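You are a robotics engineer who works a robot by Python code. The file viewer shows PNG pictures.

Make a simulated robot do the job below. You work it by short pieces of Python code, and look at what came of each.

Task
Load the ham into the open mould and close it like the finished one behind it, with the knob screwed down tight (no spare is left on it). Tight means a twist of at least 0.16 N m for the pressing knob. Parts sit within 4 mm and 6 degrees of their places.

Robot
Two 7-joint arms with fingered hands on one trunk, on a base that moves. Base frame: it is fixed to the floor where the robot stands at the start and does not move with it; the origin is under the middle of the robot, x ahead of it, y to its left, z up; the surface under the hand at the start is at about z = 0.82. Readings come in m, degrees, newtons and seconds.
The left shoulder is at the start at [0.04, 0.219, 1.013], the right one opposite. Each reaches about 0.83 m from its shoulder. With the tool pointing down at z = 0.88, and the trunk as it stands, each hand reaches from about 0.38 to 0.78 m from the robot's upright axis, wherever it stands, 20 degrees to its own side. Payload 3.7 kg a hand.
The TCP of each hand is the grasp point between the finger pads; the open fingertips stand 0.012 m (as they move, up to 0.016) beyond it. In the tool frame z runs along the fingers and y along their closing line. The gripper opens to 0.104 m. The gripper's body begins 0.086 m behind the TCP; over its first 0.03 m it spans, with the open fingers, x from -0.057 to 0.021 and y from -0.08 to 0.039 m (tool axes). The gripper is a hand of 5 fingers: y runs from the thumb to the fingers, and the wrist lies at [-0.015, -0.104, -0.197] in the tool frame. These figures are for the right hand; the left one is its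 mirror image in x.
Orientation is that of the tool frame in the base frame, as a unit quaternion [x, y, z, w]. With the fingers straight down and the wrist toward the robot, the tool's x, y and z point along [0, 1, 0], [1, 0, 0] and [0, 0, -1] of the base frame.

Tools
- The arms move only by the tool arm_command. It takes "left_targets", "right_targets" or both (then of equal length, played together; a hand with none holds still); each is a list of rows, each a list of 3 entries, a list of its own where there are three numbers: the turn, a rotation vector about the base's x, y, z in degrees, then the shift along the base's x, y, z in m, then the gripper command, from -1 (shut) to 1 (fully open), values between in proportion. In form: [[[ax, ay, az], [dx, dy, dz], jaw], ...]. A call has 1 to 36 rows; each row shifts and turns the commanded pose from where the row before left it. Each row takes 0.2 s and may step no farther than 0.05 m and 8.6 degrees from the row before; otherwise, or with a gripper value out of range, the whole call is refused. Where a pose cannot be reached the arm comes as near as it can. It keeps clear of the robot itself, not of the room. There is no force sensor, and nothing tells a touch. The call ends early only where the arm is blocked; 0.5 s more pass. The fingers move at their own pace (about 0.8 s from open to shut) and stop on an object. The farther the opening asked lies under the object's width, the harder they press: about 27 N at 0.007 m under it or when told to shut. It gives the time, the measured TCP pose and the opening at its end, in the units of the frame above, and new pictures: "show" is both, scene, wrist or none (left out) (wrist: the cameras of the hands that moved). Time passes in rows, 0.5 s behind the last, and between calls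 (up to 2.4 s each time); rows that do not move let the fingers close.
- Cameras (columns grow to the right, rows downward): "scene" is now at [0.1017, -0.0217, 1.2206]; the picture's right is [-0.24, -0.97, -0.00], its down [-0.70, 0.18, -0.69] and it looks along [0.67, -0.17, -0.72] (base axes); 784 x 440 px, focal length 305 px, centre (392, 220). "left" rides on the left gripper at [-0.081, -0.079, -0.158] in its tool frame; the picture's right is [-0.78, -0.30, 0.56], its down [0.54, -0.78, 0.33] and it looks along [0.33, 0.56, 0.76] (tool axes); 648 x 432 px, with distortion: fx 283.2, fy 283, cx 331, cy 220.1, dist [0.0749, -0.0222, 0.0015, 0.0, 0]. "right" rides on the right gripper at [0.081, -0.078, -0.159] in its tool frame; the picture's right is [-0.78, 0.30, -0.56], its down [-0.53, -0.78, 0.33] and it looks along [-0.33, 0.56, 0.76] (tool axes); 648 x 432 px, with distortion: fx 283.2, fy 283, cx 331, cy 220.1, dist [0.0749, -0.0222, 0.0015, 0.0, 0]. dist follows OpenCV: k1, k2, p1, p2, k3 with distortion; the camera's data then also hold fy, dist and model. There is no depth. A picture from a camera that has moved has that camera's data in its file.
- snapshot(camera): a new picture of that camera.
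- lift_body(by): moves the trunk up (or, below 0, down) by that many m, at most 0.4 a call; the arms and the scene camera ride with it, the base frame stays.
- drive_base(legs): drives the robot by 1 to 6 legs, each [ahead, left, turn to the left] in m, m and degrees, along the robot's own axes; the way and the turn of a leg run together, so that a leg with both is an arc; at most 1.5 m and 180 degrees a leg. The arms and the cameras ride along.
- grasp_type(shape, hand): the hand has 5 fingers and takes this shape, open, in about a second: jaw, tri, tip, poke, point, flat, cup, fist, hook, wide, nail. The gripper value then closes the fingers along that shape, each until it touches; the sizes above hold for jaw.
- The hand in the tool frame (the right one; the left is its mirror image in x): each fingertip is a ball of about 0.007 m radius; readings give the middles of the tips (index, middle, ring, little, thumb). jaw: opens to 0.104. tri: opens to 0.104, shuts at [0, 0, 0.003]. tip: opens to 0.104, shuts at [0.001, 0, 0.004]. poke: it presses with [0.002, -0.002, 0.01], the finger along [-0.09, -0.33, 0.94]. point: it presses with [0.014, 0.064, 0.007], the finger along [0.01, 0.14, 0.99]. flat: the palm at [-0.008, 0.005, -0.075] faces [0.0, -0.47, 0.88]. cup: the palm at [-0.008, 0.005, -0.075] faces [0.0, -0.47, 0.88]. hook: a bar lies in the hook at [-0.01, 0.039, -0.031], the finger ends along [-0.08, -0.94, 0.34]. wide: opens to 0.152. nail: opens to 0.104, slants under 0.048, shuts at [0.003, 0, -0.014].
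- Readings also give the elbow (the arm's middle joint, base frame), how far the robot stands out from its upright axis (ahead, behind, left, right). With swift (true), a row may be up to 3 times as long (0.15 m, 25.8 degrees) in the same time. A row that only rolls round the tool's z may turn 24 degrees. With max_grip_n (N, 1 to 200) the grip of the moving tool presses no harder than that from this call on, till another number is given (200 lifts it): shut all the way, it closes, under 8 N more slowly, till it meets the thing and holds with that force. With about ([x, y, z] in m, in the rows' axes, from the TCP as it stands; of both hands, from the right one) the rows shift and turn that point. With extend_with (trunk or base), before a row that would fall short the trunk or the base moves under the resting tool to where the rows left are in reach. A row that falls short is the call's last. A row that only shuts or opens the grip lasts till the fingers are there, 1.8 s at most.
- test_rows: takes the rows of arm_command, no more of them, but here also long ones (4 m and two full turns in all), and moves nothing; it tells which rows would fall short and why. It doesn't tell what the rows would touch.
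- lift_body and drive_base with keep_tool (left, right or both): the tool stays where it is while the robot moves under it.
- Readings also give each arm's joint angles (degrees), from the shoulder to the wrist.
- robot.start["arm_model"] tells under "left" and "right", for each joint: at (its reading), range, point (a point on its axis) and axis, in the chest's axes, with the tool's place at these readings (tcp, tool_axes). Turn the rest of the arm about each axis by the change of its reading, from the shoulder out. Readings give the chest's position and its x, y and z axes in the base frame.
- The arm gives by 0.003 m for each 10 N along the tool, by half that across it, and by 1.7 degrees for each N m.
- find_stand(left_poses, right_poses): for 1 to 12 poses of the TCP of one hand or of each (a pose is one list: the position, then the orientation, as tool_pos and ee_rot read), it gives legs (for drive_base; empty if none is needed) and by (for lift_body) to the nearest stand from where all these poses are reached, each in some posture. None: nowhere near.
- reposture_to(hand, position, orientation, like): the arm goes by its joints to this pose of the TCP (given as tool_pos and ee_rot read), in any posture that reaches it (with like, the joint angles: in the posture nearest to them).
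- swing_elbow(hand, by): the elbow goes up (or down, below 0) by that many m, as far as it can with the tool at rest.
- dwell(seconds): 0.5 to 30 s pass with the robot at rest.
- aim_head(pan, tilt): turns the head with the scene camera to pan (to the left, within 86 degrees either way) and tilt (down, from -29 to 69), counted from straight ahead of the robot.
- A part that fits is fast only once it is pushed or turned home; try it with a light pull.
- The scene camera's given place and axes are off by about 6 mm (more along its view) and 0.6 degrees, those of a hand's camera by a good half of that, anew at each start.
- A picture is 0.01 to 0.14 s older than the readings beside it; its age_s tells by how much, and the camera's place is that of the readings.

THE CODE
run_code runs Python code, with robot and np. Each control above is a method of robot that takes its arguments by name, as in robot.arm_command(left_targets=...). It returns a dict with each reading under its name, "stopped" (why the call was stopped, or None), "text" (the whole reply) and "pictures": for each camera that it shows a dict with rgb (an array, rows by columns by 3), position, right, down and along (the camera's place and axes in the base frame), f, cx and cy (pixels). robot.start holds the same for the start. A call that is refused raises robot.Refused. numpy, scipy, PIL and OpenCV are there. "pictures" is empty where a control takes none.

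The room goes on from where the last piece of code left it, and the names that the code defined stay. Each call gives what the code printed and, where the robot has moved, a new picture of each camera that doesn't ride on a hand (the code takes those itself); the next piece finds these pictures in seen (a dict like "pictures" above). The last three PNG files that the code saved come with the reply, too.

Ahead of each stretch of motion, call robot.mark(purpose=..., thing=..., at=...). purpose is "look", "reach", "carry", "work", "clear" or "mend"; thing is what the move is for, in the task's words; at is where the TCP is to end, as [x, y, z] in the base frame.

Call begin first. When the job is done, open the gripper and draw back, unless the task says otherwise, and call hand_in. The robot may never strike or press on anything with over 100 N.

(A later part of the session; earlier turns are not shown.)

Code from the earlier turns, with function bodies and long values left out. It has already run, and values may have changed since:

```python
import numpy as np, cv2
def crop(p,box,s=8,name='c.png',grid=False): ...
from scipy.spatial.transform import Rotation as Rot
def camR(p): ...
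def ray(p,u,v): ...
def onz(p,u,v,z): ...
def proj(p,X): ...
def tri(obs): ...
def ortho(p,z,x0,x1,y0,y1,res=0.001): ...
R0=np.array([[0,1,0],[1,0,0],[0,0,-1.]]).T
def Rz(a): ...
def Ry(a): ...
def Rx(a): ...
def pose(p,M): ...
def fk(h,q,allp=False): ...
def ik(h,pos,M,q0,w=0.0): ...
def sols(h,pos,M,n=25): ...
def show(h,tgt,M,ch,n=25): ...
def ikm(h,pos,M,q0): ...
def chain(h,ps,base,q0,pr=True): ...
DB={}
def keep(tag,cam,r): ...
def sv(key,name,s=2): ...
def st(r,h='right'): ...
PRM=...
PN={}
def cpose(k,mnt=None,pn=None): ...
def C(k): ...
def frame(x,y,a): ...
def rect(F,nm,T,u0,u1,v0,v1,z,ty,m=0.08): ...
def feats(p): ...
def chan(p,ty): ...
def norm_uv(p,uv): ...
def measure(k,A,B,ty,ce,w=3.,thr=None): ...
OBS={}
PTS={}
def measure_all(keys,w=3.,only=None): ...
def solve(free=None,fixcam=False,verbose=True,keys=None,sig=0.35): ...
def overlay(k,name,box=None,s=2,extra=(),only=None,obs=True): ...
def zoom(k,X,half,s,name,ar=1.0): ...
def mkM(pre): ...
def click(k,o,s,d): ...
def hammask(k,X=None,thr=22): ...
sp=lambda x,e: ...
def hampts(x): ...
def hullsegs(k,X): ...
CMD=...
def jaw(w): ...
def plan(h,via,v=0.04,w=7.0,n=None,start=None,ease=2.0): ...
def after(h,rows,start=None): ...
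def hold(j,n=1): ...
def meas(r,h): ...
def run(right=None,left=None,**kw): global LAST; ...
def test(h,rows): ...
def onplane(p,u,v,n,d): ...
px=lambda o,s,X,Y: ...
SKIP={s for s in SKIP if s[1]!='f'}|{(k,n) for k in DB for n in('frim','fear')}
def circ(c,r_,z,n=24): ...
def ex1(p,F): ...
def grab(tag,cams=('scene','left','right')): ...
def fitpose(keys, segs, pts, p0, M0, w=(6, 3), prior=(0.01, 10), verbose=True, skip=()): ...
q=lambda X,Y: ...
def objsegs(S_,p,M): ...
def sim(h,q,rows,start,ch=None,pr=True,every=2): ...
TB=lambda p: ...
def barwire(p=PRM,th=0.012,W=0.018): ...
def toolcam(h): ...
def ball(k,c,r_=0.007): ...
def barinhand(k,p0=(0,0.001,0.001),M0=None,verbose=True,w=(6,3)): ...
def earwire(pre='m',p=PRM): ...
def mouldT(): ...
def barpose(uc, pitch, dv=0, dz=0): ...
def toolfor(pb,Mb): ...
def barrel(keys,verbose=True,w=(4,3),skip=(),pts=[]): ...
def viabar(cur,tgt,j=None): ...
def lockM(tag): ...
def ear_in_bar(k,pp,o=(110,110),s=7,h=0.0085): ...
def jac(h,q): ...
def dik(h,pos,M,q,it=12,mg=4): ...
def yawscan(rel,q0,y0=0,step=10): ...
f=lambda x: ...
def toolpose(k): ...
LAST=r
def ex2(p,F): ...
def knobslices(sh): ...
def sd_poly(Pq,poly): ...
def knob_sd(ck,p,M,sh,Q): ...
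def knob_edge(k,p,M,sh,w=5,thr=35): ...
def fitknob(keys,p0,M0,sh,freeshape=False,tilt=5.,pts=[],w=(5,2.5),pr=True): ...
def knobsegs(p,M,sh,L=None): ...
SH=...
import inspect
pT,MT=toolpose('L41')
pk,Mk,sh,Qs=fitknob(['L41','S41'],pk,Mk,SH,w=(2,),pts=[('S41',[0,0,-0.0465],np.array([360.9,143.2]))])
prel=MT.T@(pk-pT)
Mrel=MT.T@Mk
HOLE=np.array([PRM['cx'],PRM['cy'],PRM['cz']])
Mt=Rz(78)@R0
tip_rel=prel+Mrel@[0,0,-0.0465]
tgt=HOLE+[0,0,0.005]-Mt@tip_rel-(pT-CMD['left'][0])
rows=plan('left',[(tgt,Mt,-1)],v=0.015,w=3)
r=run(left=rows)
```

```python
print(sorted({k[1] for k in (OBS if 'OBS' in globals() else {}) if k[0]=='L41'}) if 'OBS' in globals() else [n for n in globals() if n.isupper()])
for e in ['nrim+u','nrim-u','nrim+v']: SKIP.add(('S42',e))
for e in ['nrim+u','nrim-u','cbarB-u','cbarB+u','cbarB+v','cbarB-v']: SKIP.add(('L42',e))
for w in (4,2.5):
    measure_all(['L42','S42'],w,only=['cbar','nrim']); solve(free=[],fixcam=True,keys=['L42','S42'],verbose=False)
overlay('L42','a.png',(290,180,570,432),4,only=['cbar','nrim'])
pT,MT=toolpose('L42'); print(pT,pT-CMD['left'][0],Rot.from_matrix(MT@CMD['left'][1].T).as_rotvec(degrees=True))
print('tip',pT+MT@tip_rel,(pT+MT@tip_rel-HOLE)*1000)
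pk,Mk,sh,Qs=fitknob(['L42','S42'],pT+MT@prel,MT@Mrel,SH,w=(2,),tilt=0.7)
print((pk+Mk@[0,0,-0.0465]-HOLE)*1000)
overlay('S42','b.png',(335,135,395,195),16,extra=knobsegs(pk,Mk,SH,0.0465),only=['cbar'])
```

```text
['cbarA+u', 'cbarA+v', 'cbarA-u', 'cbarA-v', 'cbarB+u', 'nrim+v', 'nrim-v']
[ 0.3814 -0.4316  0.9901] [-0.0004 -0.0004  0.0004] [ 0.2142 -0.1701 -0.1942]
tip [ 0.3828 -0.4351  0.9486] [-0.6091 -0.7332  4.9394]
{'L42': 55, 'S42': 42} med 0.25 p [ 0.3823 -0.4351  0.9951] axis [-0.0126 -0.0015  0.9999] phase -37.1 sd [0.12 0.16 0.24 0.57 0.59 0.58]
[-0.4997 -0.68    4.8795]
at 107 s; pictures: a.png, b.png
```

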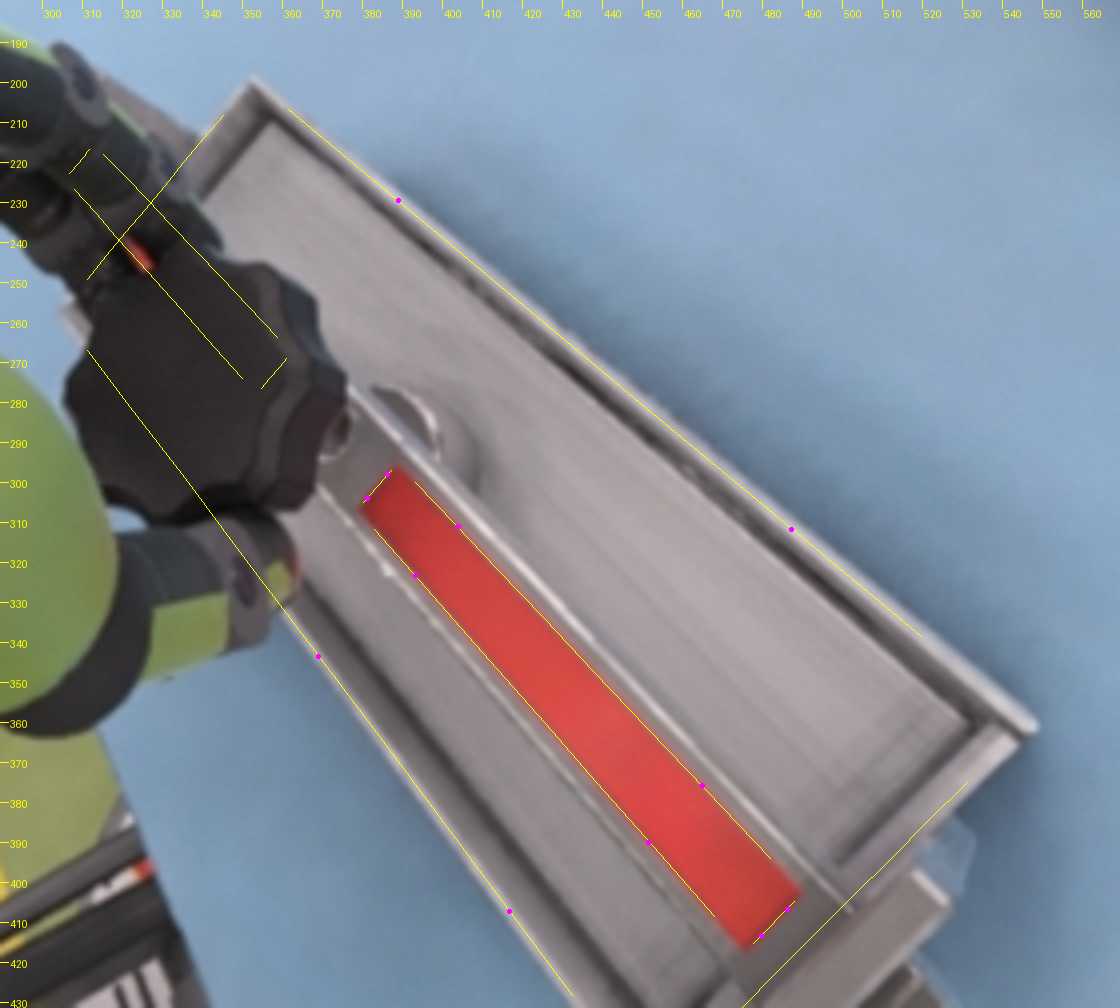

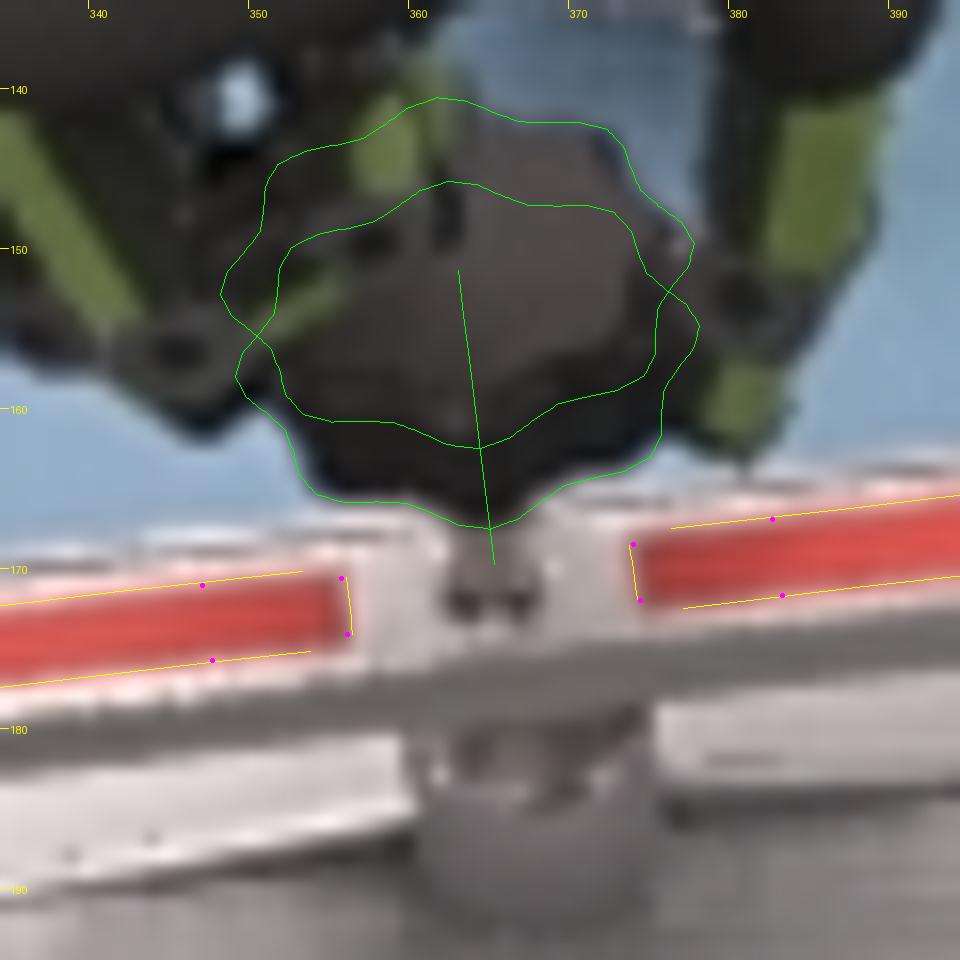

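```python
p0,M0,_=CMD['left']
t1=p0+[0.0005,0.0006,-0.003]; t2=p0+[0.0005,0.0006,-0.009]
robot.mark(purpose='carry',thing='pressing knob',at=[float(x) for x in t2])
r=run(left=plan('left',[(t1,M0,-1),(t2,M0,-1)],v=0.003,w=3,ease=1))
def lockgrab(tag,skipL=('cbarB-u','cbarB+u','cbarB+v','cbarB-v')):
    grab(tag,('scene','left'))
    for e in ['nrim+u','nrim-u','nrim+v']: SKIP.add(('S'+tag,e))
    for e in ('nrim+u','nrim-u')+tuple(skipL): SKIP.add(('L'+tag,e))
    for w in (4,2.5):
        measure_all(['L'+tag,'S'+tag],w,only=['cbar','nrim']); solve(free=[],fixcam=True,keys=['L'+tag,'S'+tag],verbose=False)
    pT,MT=toolpose('L'+tag); print('tool',pT,'vs cmd',np.round((pT-CMD['left'][0])*1000,1),np.round(Rot.from_matrix(MT@CMD['left'][1].T).as_rotvec(degrees=True),2))
    return pT,MT
pT,MT=lockgrab('43')
pk,Mk,sh,Qs=fitknob(['L43','S43'],pT+MT@prel,MT@Mrel,SH,w=(2,),tilt=0.7)
print((pk+Mk@[0,0,-0.0465]-HOLE)*1000, 'rel',MT.T@(pk-pT))
overlay('L43','a.png',(290,180,570,432),4,only=['cbar','nrim'])
overlay('S43','b.png',(335,135,395,195),16,extra=knobsegs(pk,Mk,SH,0.0465),only=['cbar'])
```

```text
t 108.0 stopped None left [0.3807, -0.4309, 0.98] [ 0.09 -0.26 77.83] open 0.033 q [114.1, 2.4, -117.7, 91.8, 100.8, -99.2, 157.5] elb [0.2648, -0.2738, 1.2978]
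   err mm [-1.6 -0.3 -0.7] deg [ 0.22 -0.14 -0.17]
["left joints allow a turn about the tool's z of: [130.0, -50.0]"]
tool [ 0.3816 -0.4306  0.9814] vs cmd [-0.7  0.   0.7] [ 0.22 -0.05 -0.2 ]
{'L43': 49, 'S43': 46} med 0.24 p [ 0.383  -0.4343  0.9862] axis [-0.0076 -0.0008  1.    ] phase -36.0 sd [0.12 0.17 0.22 0.58 0.55 0.6 ]
[ 0.0399  0.1056 -3.9335] rel [-0.0022 -0.0033 -0.0048]
at 108 s; pictures: scene, a.png, b.png
```

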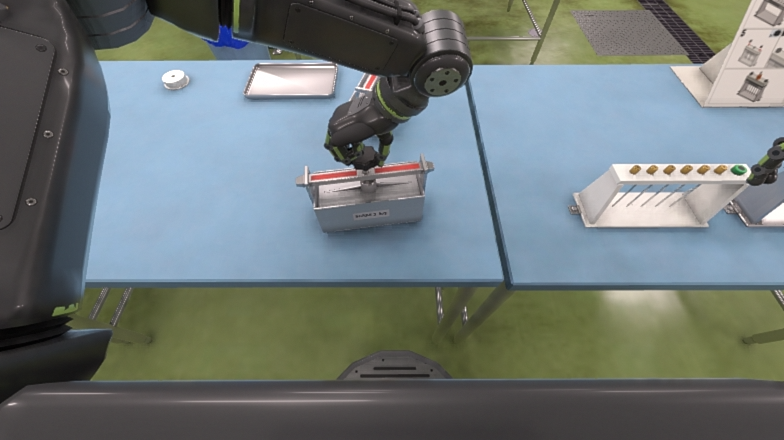

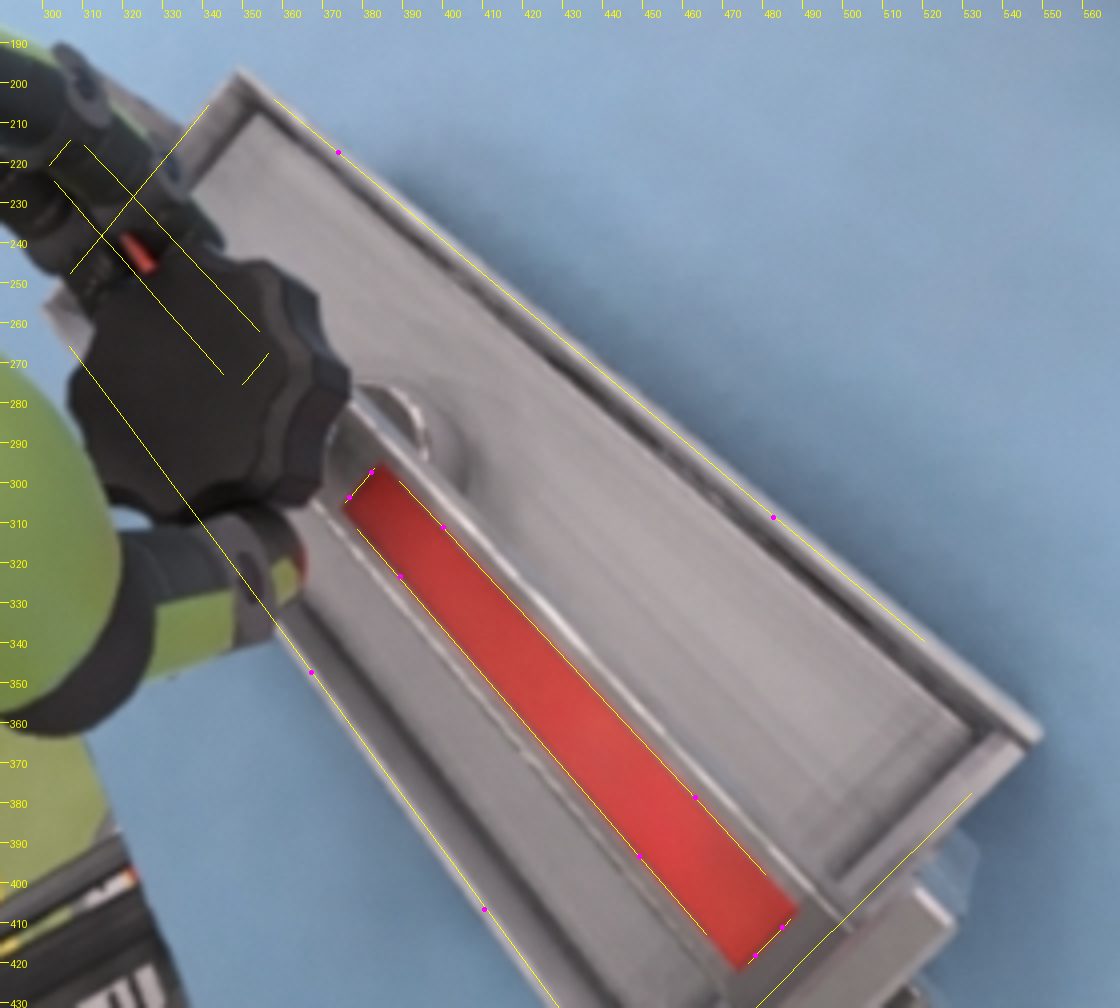

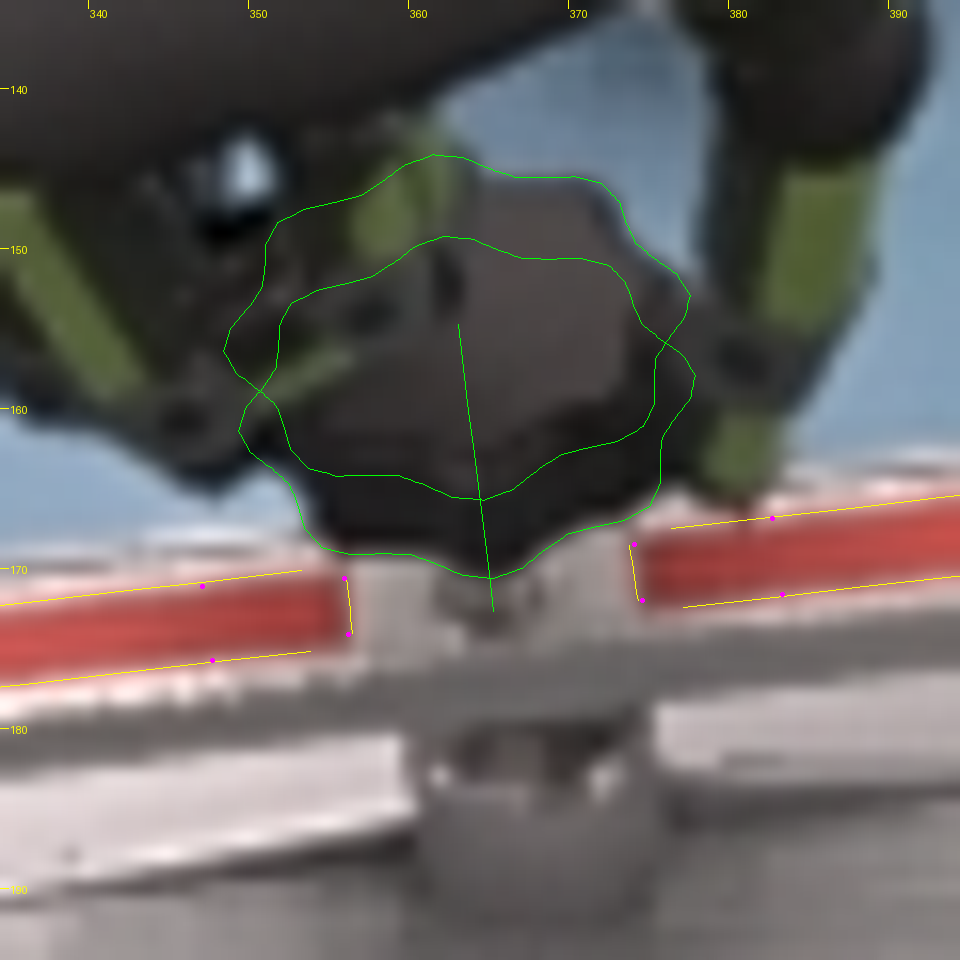

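```python
p0,M0,_=CMD['left']
t2=p0+[0.0002,0,-0.003]
r=run(left=plan('left',[(t2,M0,-1)],v=0.002,w=3,ease=.5))
pT,MT=lockgrab('44')
pk,Mk,sh,Qs=fitknob(['L44','S44'],pT+MT@prel,MT@Mrel,SH,w=(2,),tilt=0.7)
print((pk+Mk@[0,0,-0.0465]-HOLE)*1000, 'rel',MT.T@(pk-pT))
print(r['left_fingertips'])
overlay('L44','a.png',(290,180,570,432),4,only=['cbar','nrim'])
overlay('S44','b.png',(335,135,395,195),16,extra=knobsegs(pk,Mk,SH,0.0465),only=['cbar'])
```

```text
t 108.7 stopped None left [0.3811, -0.4327, 0.9777] [ 0.18 -0.35 77.83] open 0.0327 q [113.7, 2.2, -117.9, 91.5, 100.6, -99.0, 157.5] elb [0.2668, -0.273, 1.2924]
   err mm [-1.4 -2.1  0. ] deg [ 0.33 -0.15 -0.17]
["left joints allow a turn about the tool's z of: [130.0, -40.0]"]
tool [ 0.382  -0.4306  0.9781] vs cmd [-0.4  0.   0.5] [ 0.31 -0.15 -0.27]
{'L44': 48, 'S44': 43} med 0.2 p [ 0.3835 -0.4343  0.983 ] axis [-0.0122 -0.0011  0.9999] phase -35.7 sd [0.12 0.17 0.22 0.6  0.57 0.59]
[ 0.6866  0.0932 -7.1307] rel [-0.0022 -0.0033 -0.0049]
[[-0.0078, 0.0254, 0.0043], [0.0089, 0.0227, 0.004], [0.0251, -0.0044, -0.0657], [0.0369, -0.0054, -0.0705], [-0.001, -0.0291, 0.0024]]
at 109 s; pictures: scene, a.png, b.png
```

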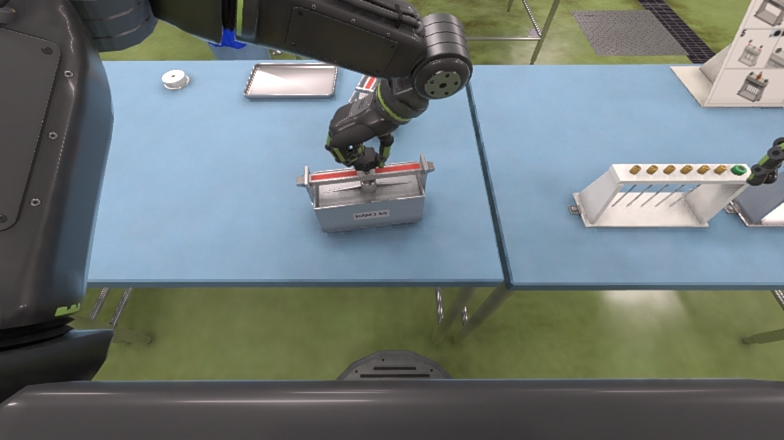

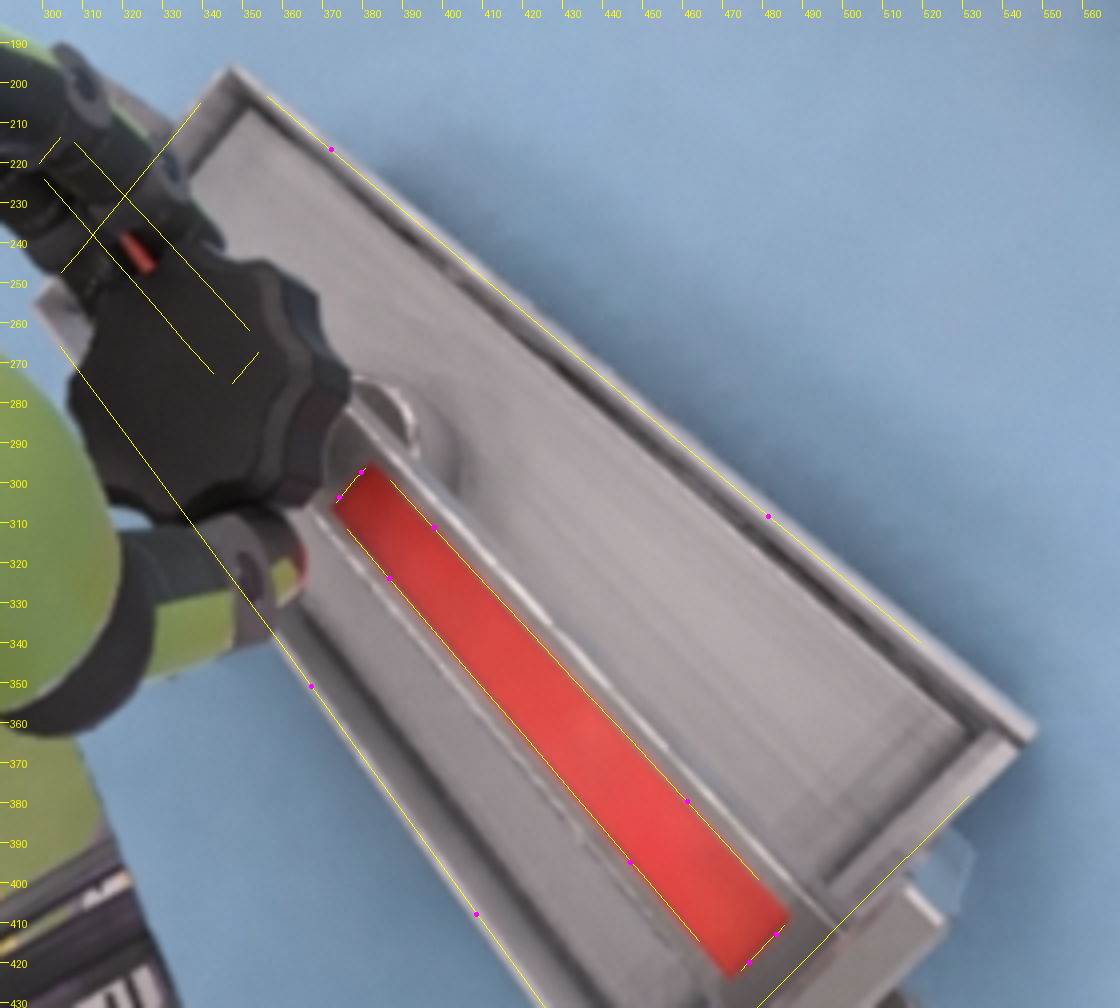

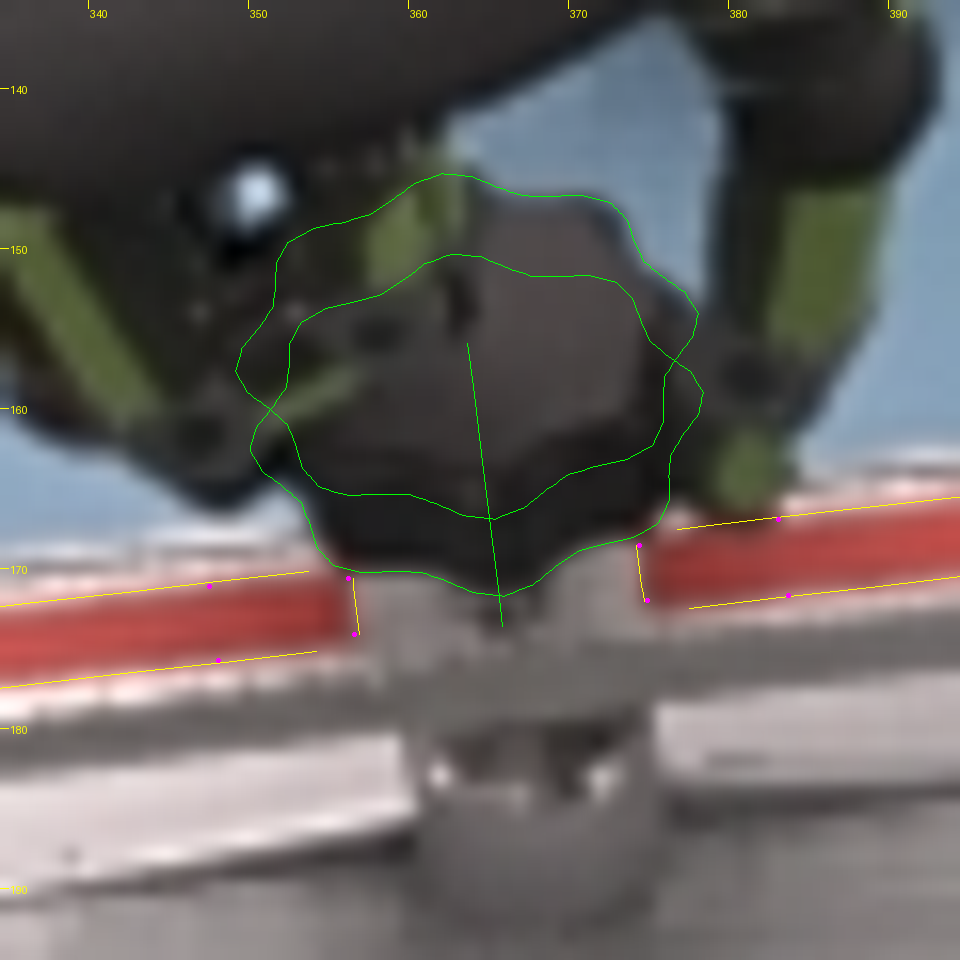

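```python
p0,M0,_=CMD['left']
t2=p0+[-0.0002,0,-0.0045]
r=run(left=plan('left',[(t2,M0,-1)],v=0.002,w=3,ease=.5))
pT,MT=lockgrab('45')
pk,Mk,sh,Qs=fitknob(['L45','S45'],pT+MT@prel,MT@Mrel,SH,w=(2,),tilt=0.7)
print((pk+Mk@[0,0,-0.0465]-HOLE)*1000, 'rel',MT.T@(pk-pT))
print(r['left_fingertips'])
overlay('L45','a.png',(290,180,570,432),4,only=['cbar','nrim'])
overlay('S45','b.png',(335,135,395,195),16,extra=knobsegs(pk,Mk,SH,0.0465),only=['cbar'])
```

```text
t 109.5 stopped None left [0.3812, -0.4327, 0.9772] [ 0.09 -0.44 77.83] open 0.0327 q [113.5, 2.2, -117.9, 91.5, 100.4, -99.0, 157.7] elb [0.267, -0.2695, 1.2925]
   err mm [-1.1 -2.1  4. ] deg [ 0.32 -0.26 -0.17]
["left joints allow a turn about the tool's z of: [130.0, -40.0]"]
tool [ 0.3821 -0.4305  0.9774] vs cmd [-0.2  0.1  4.2] [ 0.19 -0.25 -0.07]
{'L45': 48, 'S45': 44} med 0.26 p [ 0.3835 -0.4343  0.9827] axis [-0.019  -0.0039  0.9998] phase -35.7 sd [0.13 0.18 0.23 0.62 0.64 0.61]
[ 0.9785  0.2241 -7.451 ] rel [-0.0021 -0.0034 -0.0053]
[[-0.0078, 0.0254, 0.0043], [0.0089, 0.0227, 0.004], [0.0251, -0.0044, -0.0657], [0.0369, -0.0054, -0.0705], [0.0, -0.0288, 0.0035]]
at 110 s; pictures: scene, a.png, b.png
```

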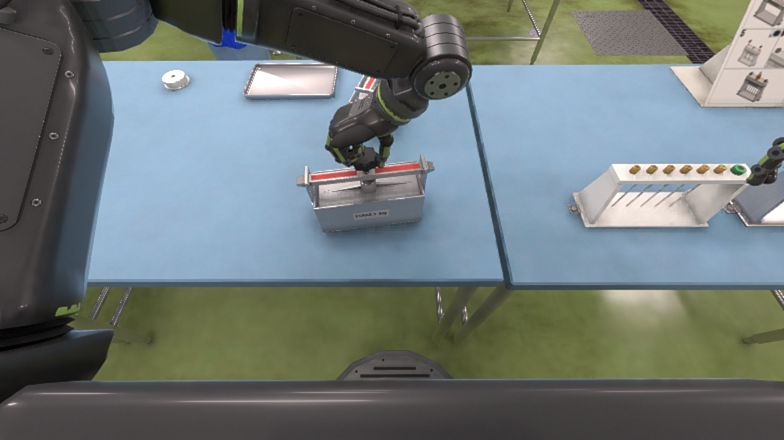

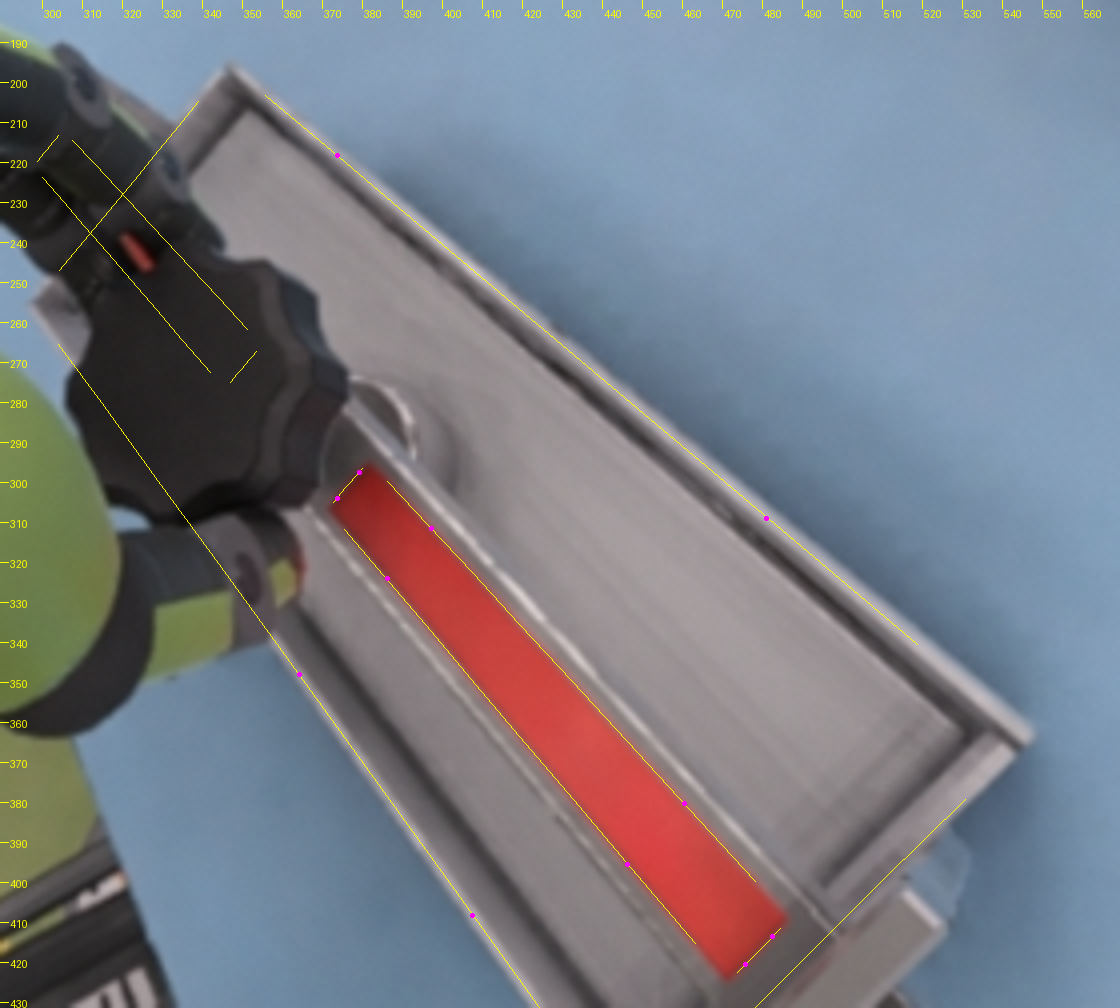

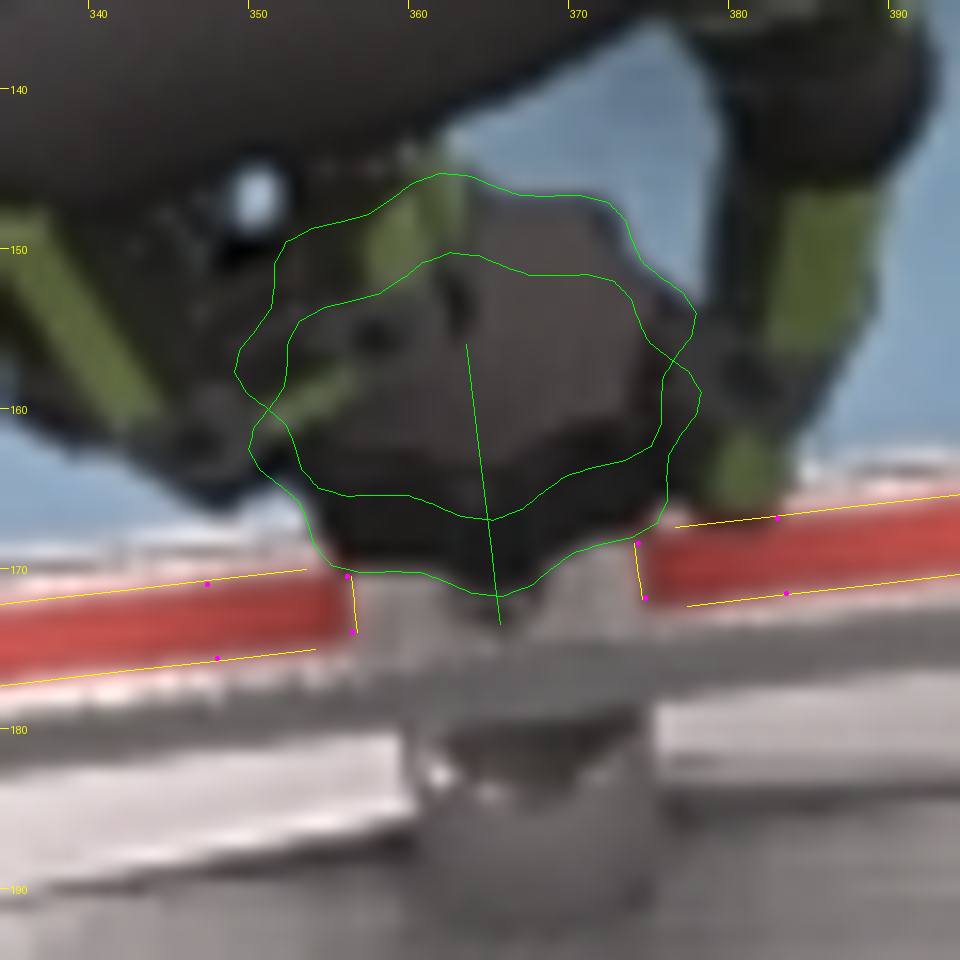

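```python
def yaw_of(M): return np.degrees(np.arctan2(M[1,1],M[0,1]))
def turnrows(start,ang,dz=0.,rel=np.array([-0.0021,-0.0034,0]),step=8.4,j=-1,ease=1.5,dzfirst=0.,shift=np.zeros(3),n=None):
    p0,M0,_=start; ax=p0+M0@rel
    N=n or int(np.ceil(abs(ang)/step))
    while True:
        k=np.arange(N)+.5; sp_=np.minimum(1,np.minimum(k,N-k)/max(ease,.5)); s=np.r_[0,np.cumsum(sp_)]/sp_.sum()
        if n or abs(ang)*np.diff(s).max()<=step: break
        N+=1
    PP=[ax-Rz(ang*x)@M0@rel+[0,0,dz*x+dzfirst*min(1,i/3)]+shift*x for i,x in enumerate(s)]
    return [[[0,0,float(ang*(s[i+1]-s[i]))],(PP[i+1]-PP[i]).tolist(),j] for i in range(N)]
rows=turnrows(CMD['left'],-270,dz=-0.001,dzfirst=0.0012); print(len(rows))
test('left',rows)
print(LAST['left_joints'] if 'left_joints' in LAST else list(LAST))
print([ (j['range']) for j in robot.start['arm_model']['left']['joints']] if 'joints' in robot.start['arm_model']['left'] else robot.start['arm_model']['left'])
```

```text
34
34 rows: every row is in reach
left fingertips at the last pose, as now bent (base frame): [[0.355, -0.425, 0.971], [0.354, -0.442, 0.971], [0.377, -0.463, 1.041], [0.375, -0.475, 1.046], [0.406, -0.444, 0.972]]
['stopped', 'text', 'time', 'left_tool_pos', 'left_ee_rot', 'left_opening', 'left_shape', 'left_fingertips', 'left_joint angles', 'left_elbow', 'right_tool_pos', 'right_ee_rot', 'right_opening', 'right_shape', 'right_fingertips', 'right_joint angles', 'right_elbow', "left joints allow a turn about the tool's z of", 'trunk travel left (down, up)', 'robot x, y, heading', 'stands out', 'chest position', 'chest axes', 'head pan, tilt', 'pictures']
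{'at': [140.2, 26.08, -76.71, 115.93, 109.36, -101.5, 93.29], 'range': [[-66.0, 170.0], [-23.0, 147.0], [-147.0, 147.0], [2.0, 144.0], [-164.0, 164.0], [-115.0, 115.0], [-172.0, 172.0]], 'point': [[0.0402, 0.1517, 0.0004], [0.0402, 0.2203, 0.0003], [0.0949, 0.2622, 0.0659], [0.2245, 0.3424, 0.2286], [0.2204, 0.2511, 0.2571], [0.1877, 0.0563, 0.2824], [0.2208, 0.0562, 0.2385]], 'axis': [[0.0, -1.0, 0.0011], [-0.7681, 0.0007, 0.6403], [-0.5751, -0.4403, -0.6895], [0.8123, -0.2071, -0.5453], [0.164, 0.9782, -0.1272], [-0.7974, 0.0556, -0.6009], [-0.6017, 0.001, 0.7987]], 'slides': [False, False, False, False, False, False, False], 'tcp': [0.2922, 0.041, 0.0852], 'tool_axes': [[-0.0009, 1.0, -0.0019], [1.0, 0.0009, -0.0001], [-0.0001, -0.0019, -1.0]]}
at 110 s; pictures: scene
```

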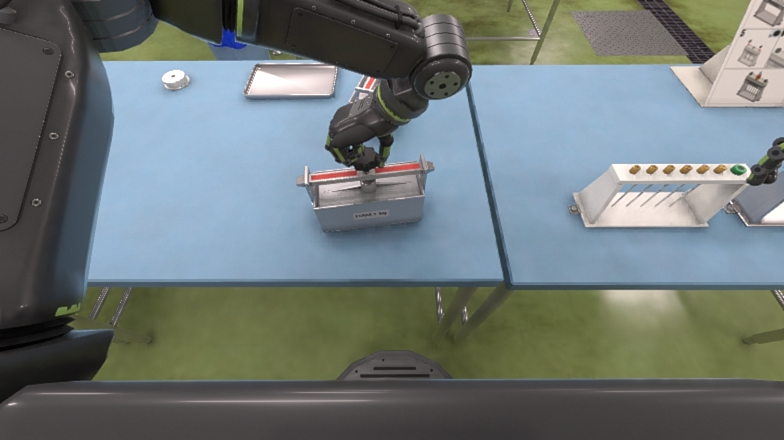

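```python
out=sim('left',LAST['left_joint angles'],rows,CMD['left'],every=2)
print(LAST['chest position'],LAST['right_tool_pos'],LAST['right_elbow'])
```

```text
0 [ 0.38 -0.43  0.97] [ 113    3 -118   92   99  -98  156] 0.0 elb [ 0.27 -0.27  1.29] wr [ 0.34 -0.53  1.17]
2 [ 0.38 -0.43  0.97] [ 115    6 -119  100   91  -93  146] 0.0 elb [ 0.26 -0.25  1.3 ] wr [ 0.32 -0.51  1.17]
4 [ 0.38 -0.43  0.97] [ 117   10 -119  108   83  -86  136] 0.0 elb [ 0.26 -0.23  1.31] wr [ 0.3  -0.49  1.17]
6 [ 0.39 -0.43  0.97] [ 118   14 -120  114   74  -79  125] 0.0 elb [ 0.25 -0.21  1.31] wr [ 0.29 -0.46  1.17]
8 [ 0.39 -0.43  0.97] [ 119   19 -122  118   67  -70  113] 0.0 elb [ 0.24 -0.18  1.31] wr [ 0.28 -0.43  1.17]
10 [ 0.39 -0.43  0.97] [ 119   25 -123  120   63  -59   98] 0.0 elb [ 0.23 -0.15  1.31] wr [ 0.29 -0.4   1.17]
12 [ 0.39 -0.43  0.97] [ 120   29 -125  119   63  -46   80] 0.0 elb [ 0.23 -0.13  1.3 ] wr [ 0.3  -0.38  1.17]
14 [ 0.39 -0.43  0.97] [ 121   32 -128  116   72  -34   55] 0.0 elb [ 0.22 -0.11  1.3 ] wr [ 0.32 -0.36  1.17]
16 [ 0.39 -0.44  0.97] [ 116   35 -124  111   93  -31   18] 0.0 elb [ 0.22 -0.1   1.28] wr [ 0.34 -0.34  1.17]
18 [ 0.39 -0.44  0.97] [ 107   38 -113  105  110  -39  -16] 0.0 elb [ 0.23 -0.09  1.24] wr [ 0.37 -0.33  1.17]
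20 [ 0.39 -0.44  0.97] [ 100   36 -105   97  121  -50  -41] 0.0 elb [ 0.24 -0.1   1.22] wr [ 0.4  -0.33  1.17]
22 [ 0.38 -0.44  0.97] [  96   33 -100   89  127  -62  -61] 0.0 elb [ 0.25 -0.11  1.2 ] wr [ 0.43 -0.34  1.17]
24 [ 0.38 -0.44  0.97] [ 94  28 -97  81 131 -74 -77] 0.0 elb [ 0.26 -0.14  1.19] wr [ 0.45 -0.36  1.17]
26 [ 0.38 -0.44  0.97] [ 93  22 -96  74 132 -86 -91] 0.0 elb [ 0.27 -0.17  1.19] wr [ 0.47 -0.38  1.17]
28 [ 0.38 -0.44  0.97] [  93   17  -96   67  130  -96 -105] 0.0 elb [ 0.28 -0.2   1.19] wr [ 0.48 -0.41  1.17]
30 [ 0.38 -0.44  0.97] [  93   12  -97   63  128 -105 -119] 0.0 elb [ 0.29 -0.22  1.19] wr [ 0.49 -0.44  1.17]
32 [ 0.38 -0.44  0.97] [  94    7  -98   61  124 -112 -132] 0.0 elb [ 0.29 -0.25  1.19] wr [ 0.48 -0.47  1.17]
33 [ 0.38 -0.44  0.97] [  95    7  -99   61  124 -112 -135] 0.0 elb [ 0.29 -0.25  1.2 ] wr [ 0.48 -0.47  1.17]
[-0.0678, -0.4883, 1.1733] [0.2344, -0.9485, 1.0679] [-0.1518, -0.995, 1.1974]
at 110 s; pictures: none, as the robot has not moved
```

```python
rows=turnrows(CMD['left'],-123,dz=-0.0003,dzfirst=0.0012); print(len(rows))
robot.mark(purpose='work',thing='pressing knob',at=[float(x) for x in after('left',rows)[0]])
r=run(left=rows)
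grab('46',('scene','left'))
print(r['left_fingertips'])
overlay('L46','a.png',None,2,only=['cbar','nrim'])
overlay('S46','b.png',(290,120,445,240),7,only=['cbar','nrim'])
```

```text
16
t 113.0 stopped None left [0.3876, -0.4368, 0.9765] [  0.25  -0.42 -44.72] open 0.0324 q [118.2, 33.4, -124.3, 115.5, 76.0, -34.3, 46.3] elb [0.2178, -0.1026, 1.2984]
   err mm [ 0.1 -1.5  2.4] deg [ 0.07 -0.47  0.28]
["left joints allow a turn about the tool's z of: [10.0, -170.0]"]
[[-0.0094, 0.0254, 0.0034], [0.0089, 0.0227, 0.004], [0.0251, -0.0044, -0.0657], [0.0369, -0.0054, -0.0705], [0.0, -0.0288, 0.0035]]
at 113 s; pictures: scene, a.png, b.png
```

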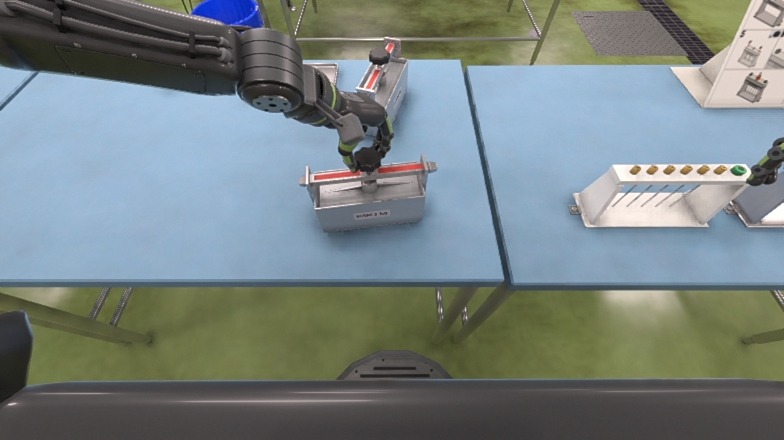

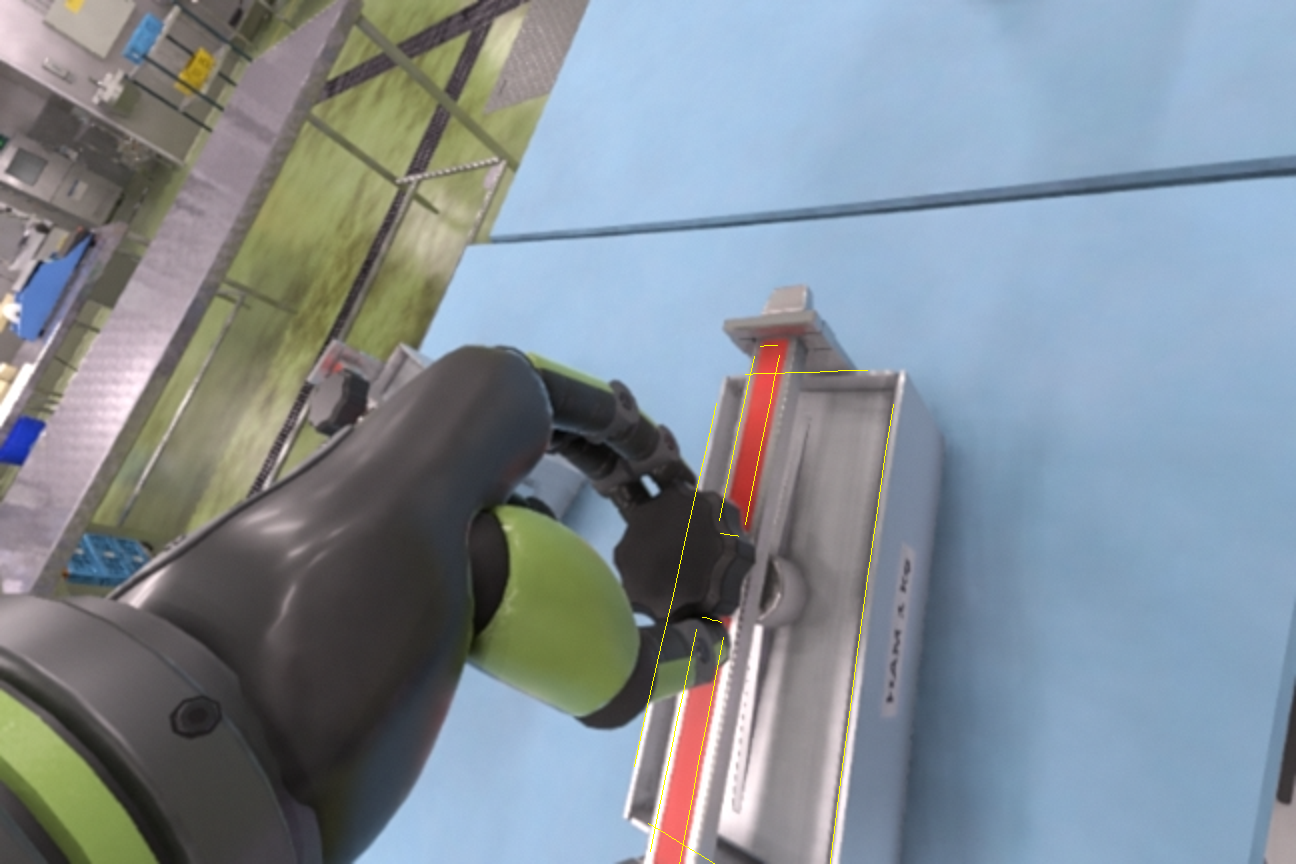

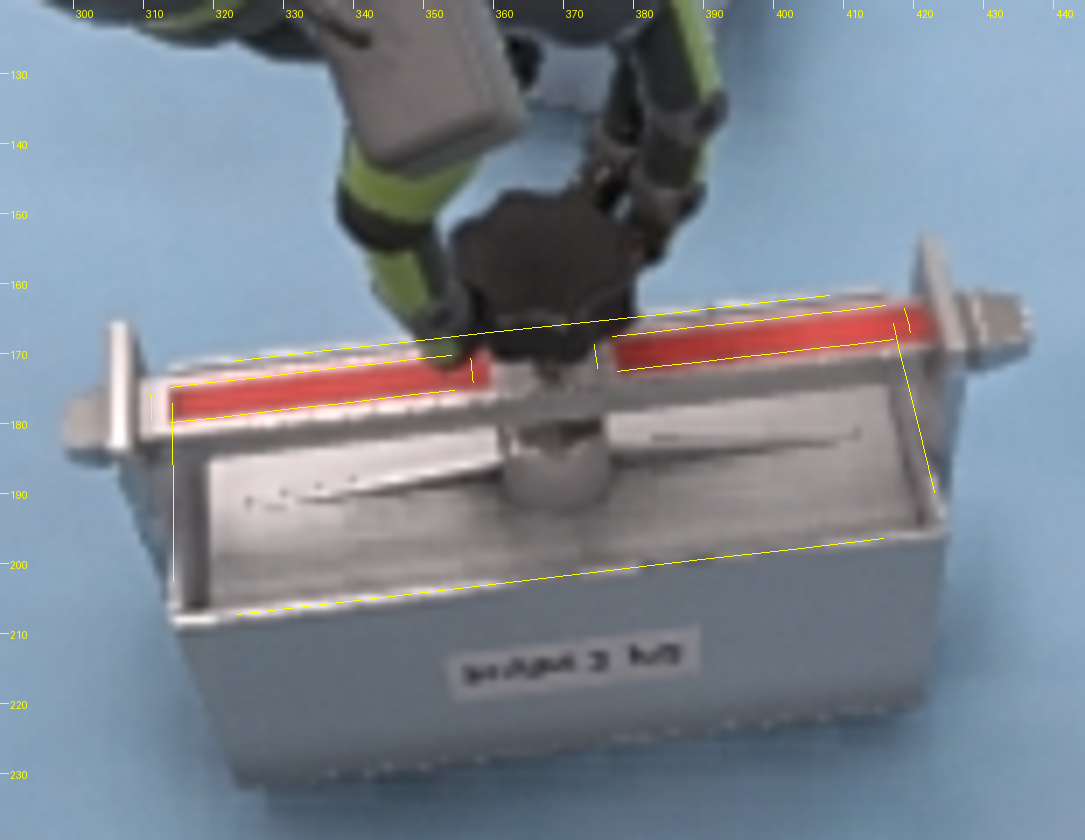

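```python
PRM0=dict(PRM)
for e in ['nrim+u','nrim-u','nrim+v']: SKIP.add(('S46',e))
for e in ['nrim+u','nrim-u']: SKIP.add(('L46',e))
print(PN if isinstance(PN,(list,tuple)) else type(PN))
print([k for k in PTS if k[0] in('S41','L41','S39','L39','S38','R38')])
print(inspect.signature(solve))
overlay('L46','a.png',(290,130,490,432),4,only=['cbar','nrim'])
crop(DB['S45'],(290,140,445,240),7,'b.png',True)
crop(DB['S46'],(290,140,445,240),7,'c.png',True)
for k in('S45','S46'): print(k,DB[k]['position'],DB[k]['along'],DB[k]['rd']['chest position'],DB[k]['rd']['robot x, y, heading'])
```

```text
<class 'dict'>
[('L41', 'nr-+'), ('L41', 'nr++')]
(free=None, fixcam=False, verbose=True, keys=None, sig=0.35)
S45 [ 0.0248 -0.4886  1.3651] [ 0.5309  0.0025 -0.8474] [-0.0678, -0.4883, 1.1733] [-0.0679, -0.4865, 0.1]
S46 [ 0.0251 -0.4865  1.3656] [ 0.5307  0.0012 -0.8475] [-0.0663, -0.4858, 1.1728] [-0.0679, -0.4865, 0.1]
at 113 s; pictures: a.png, b.png, c.png
```

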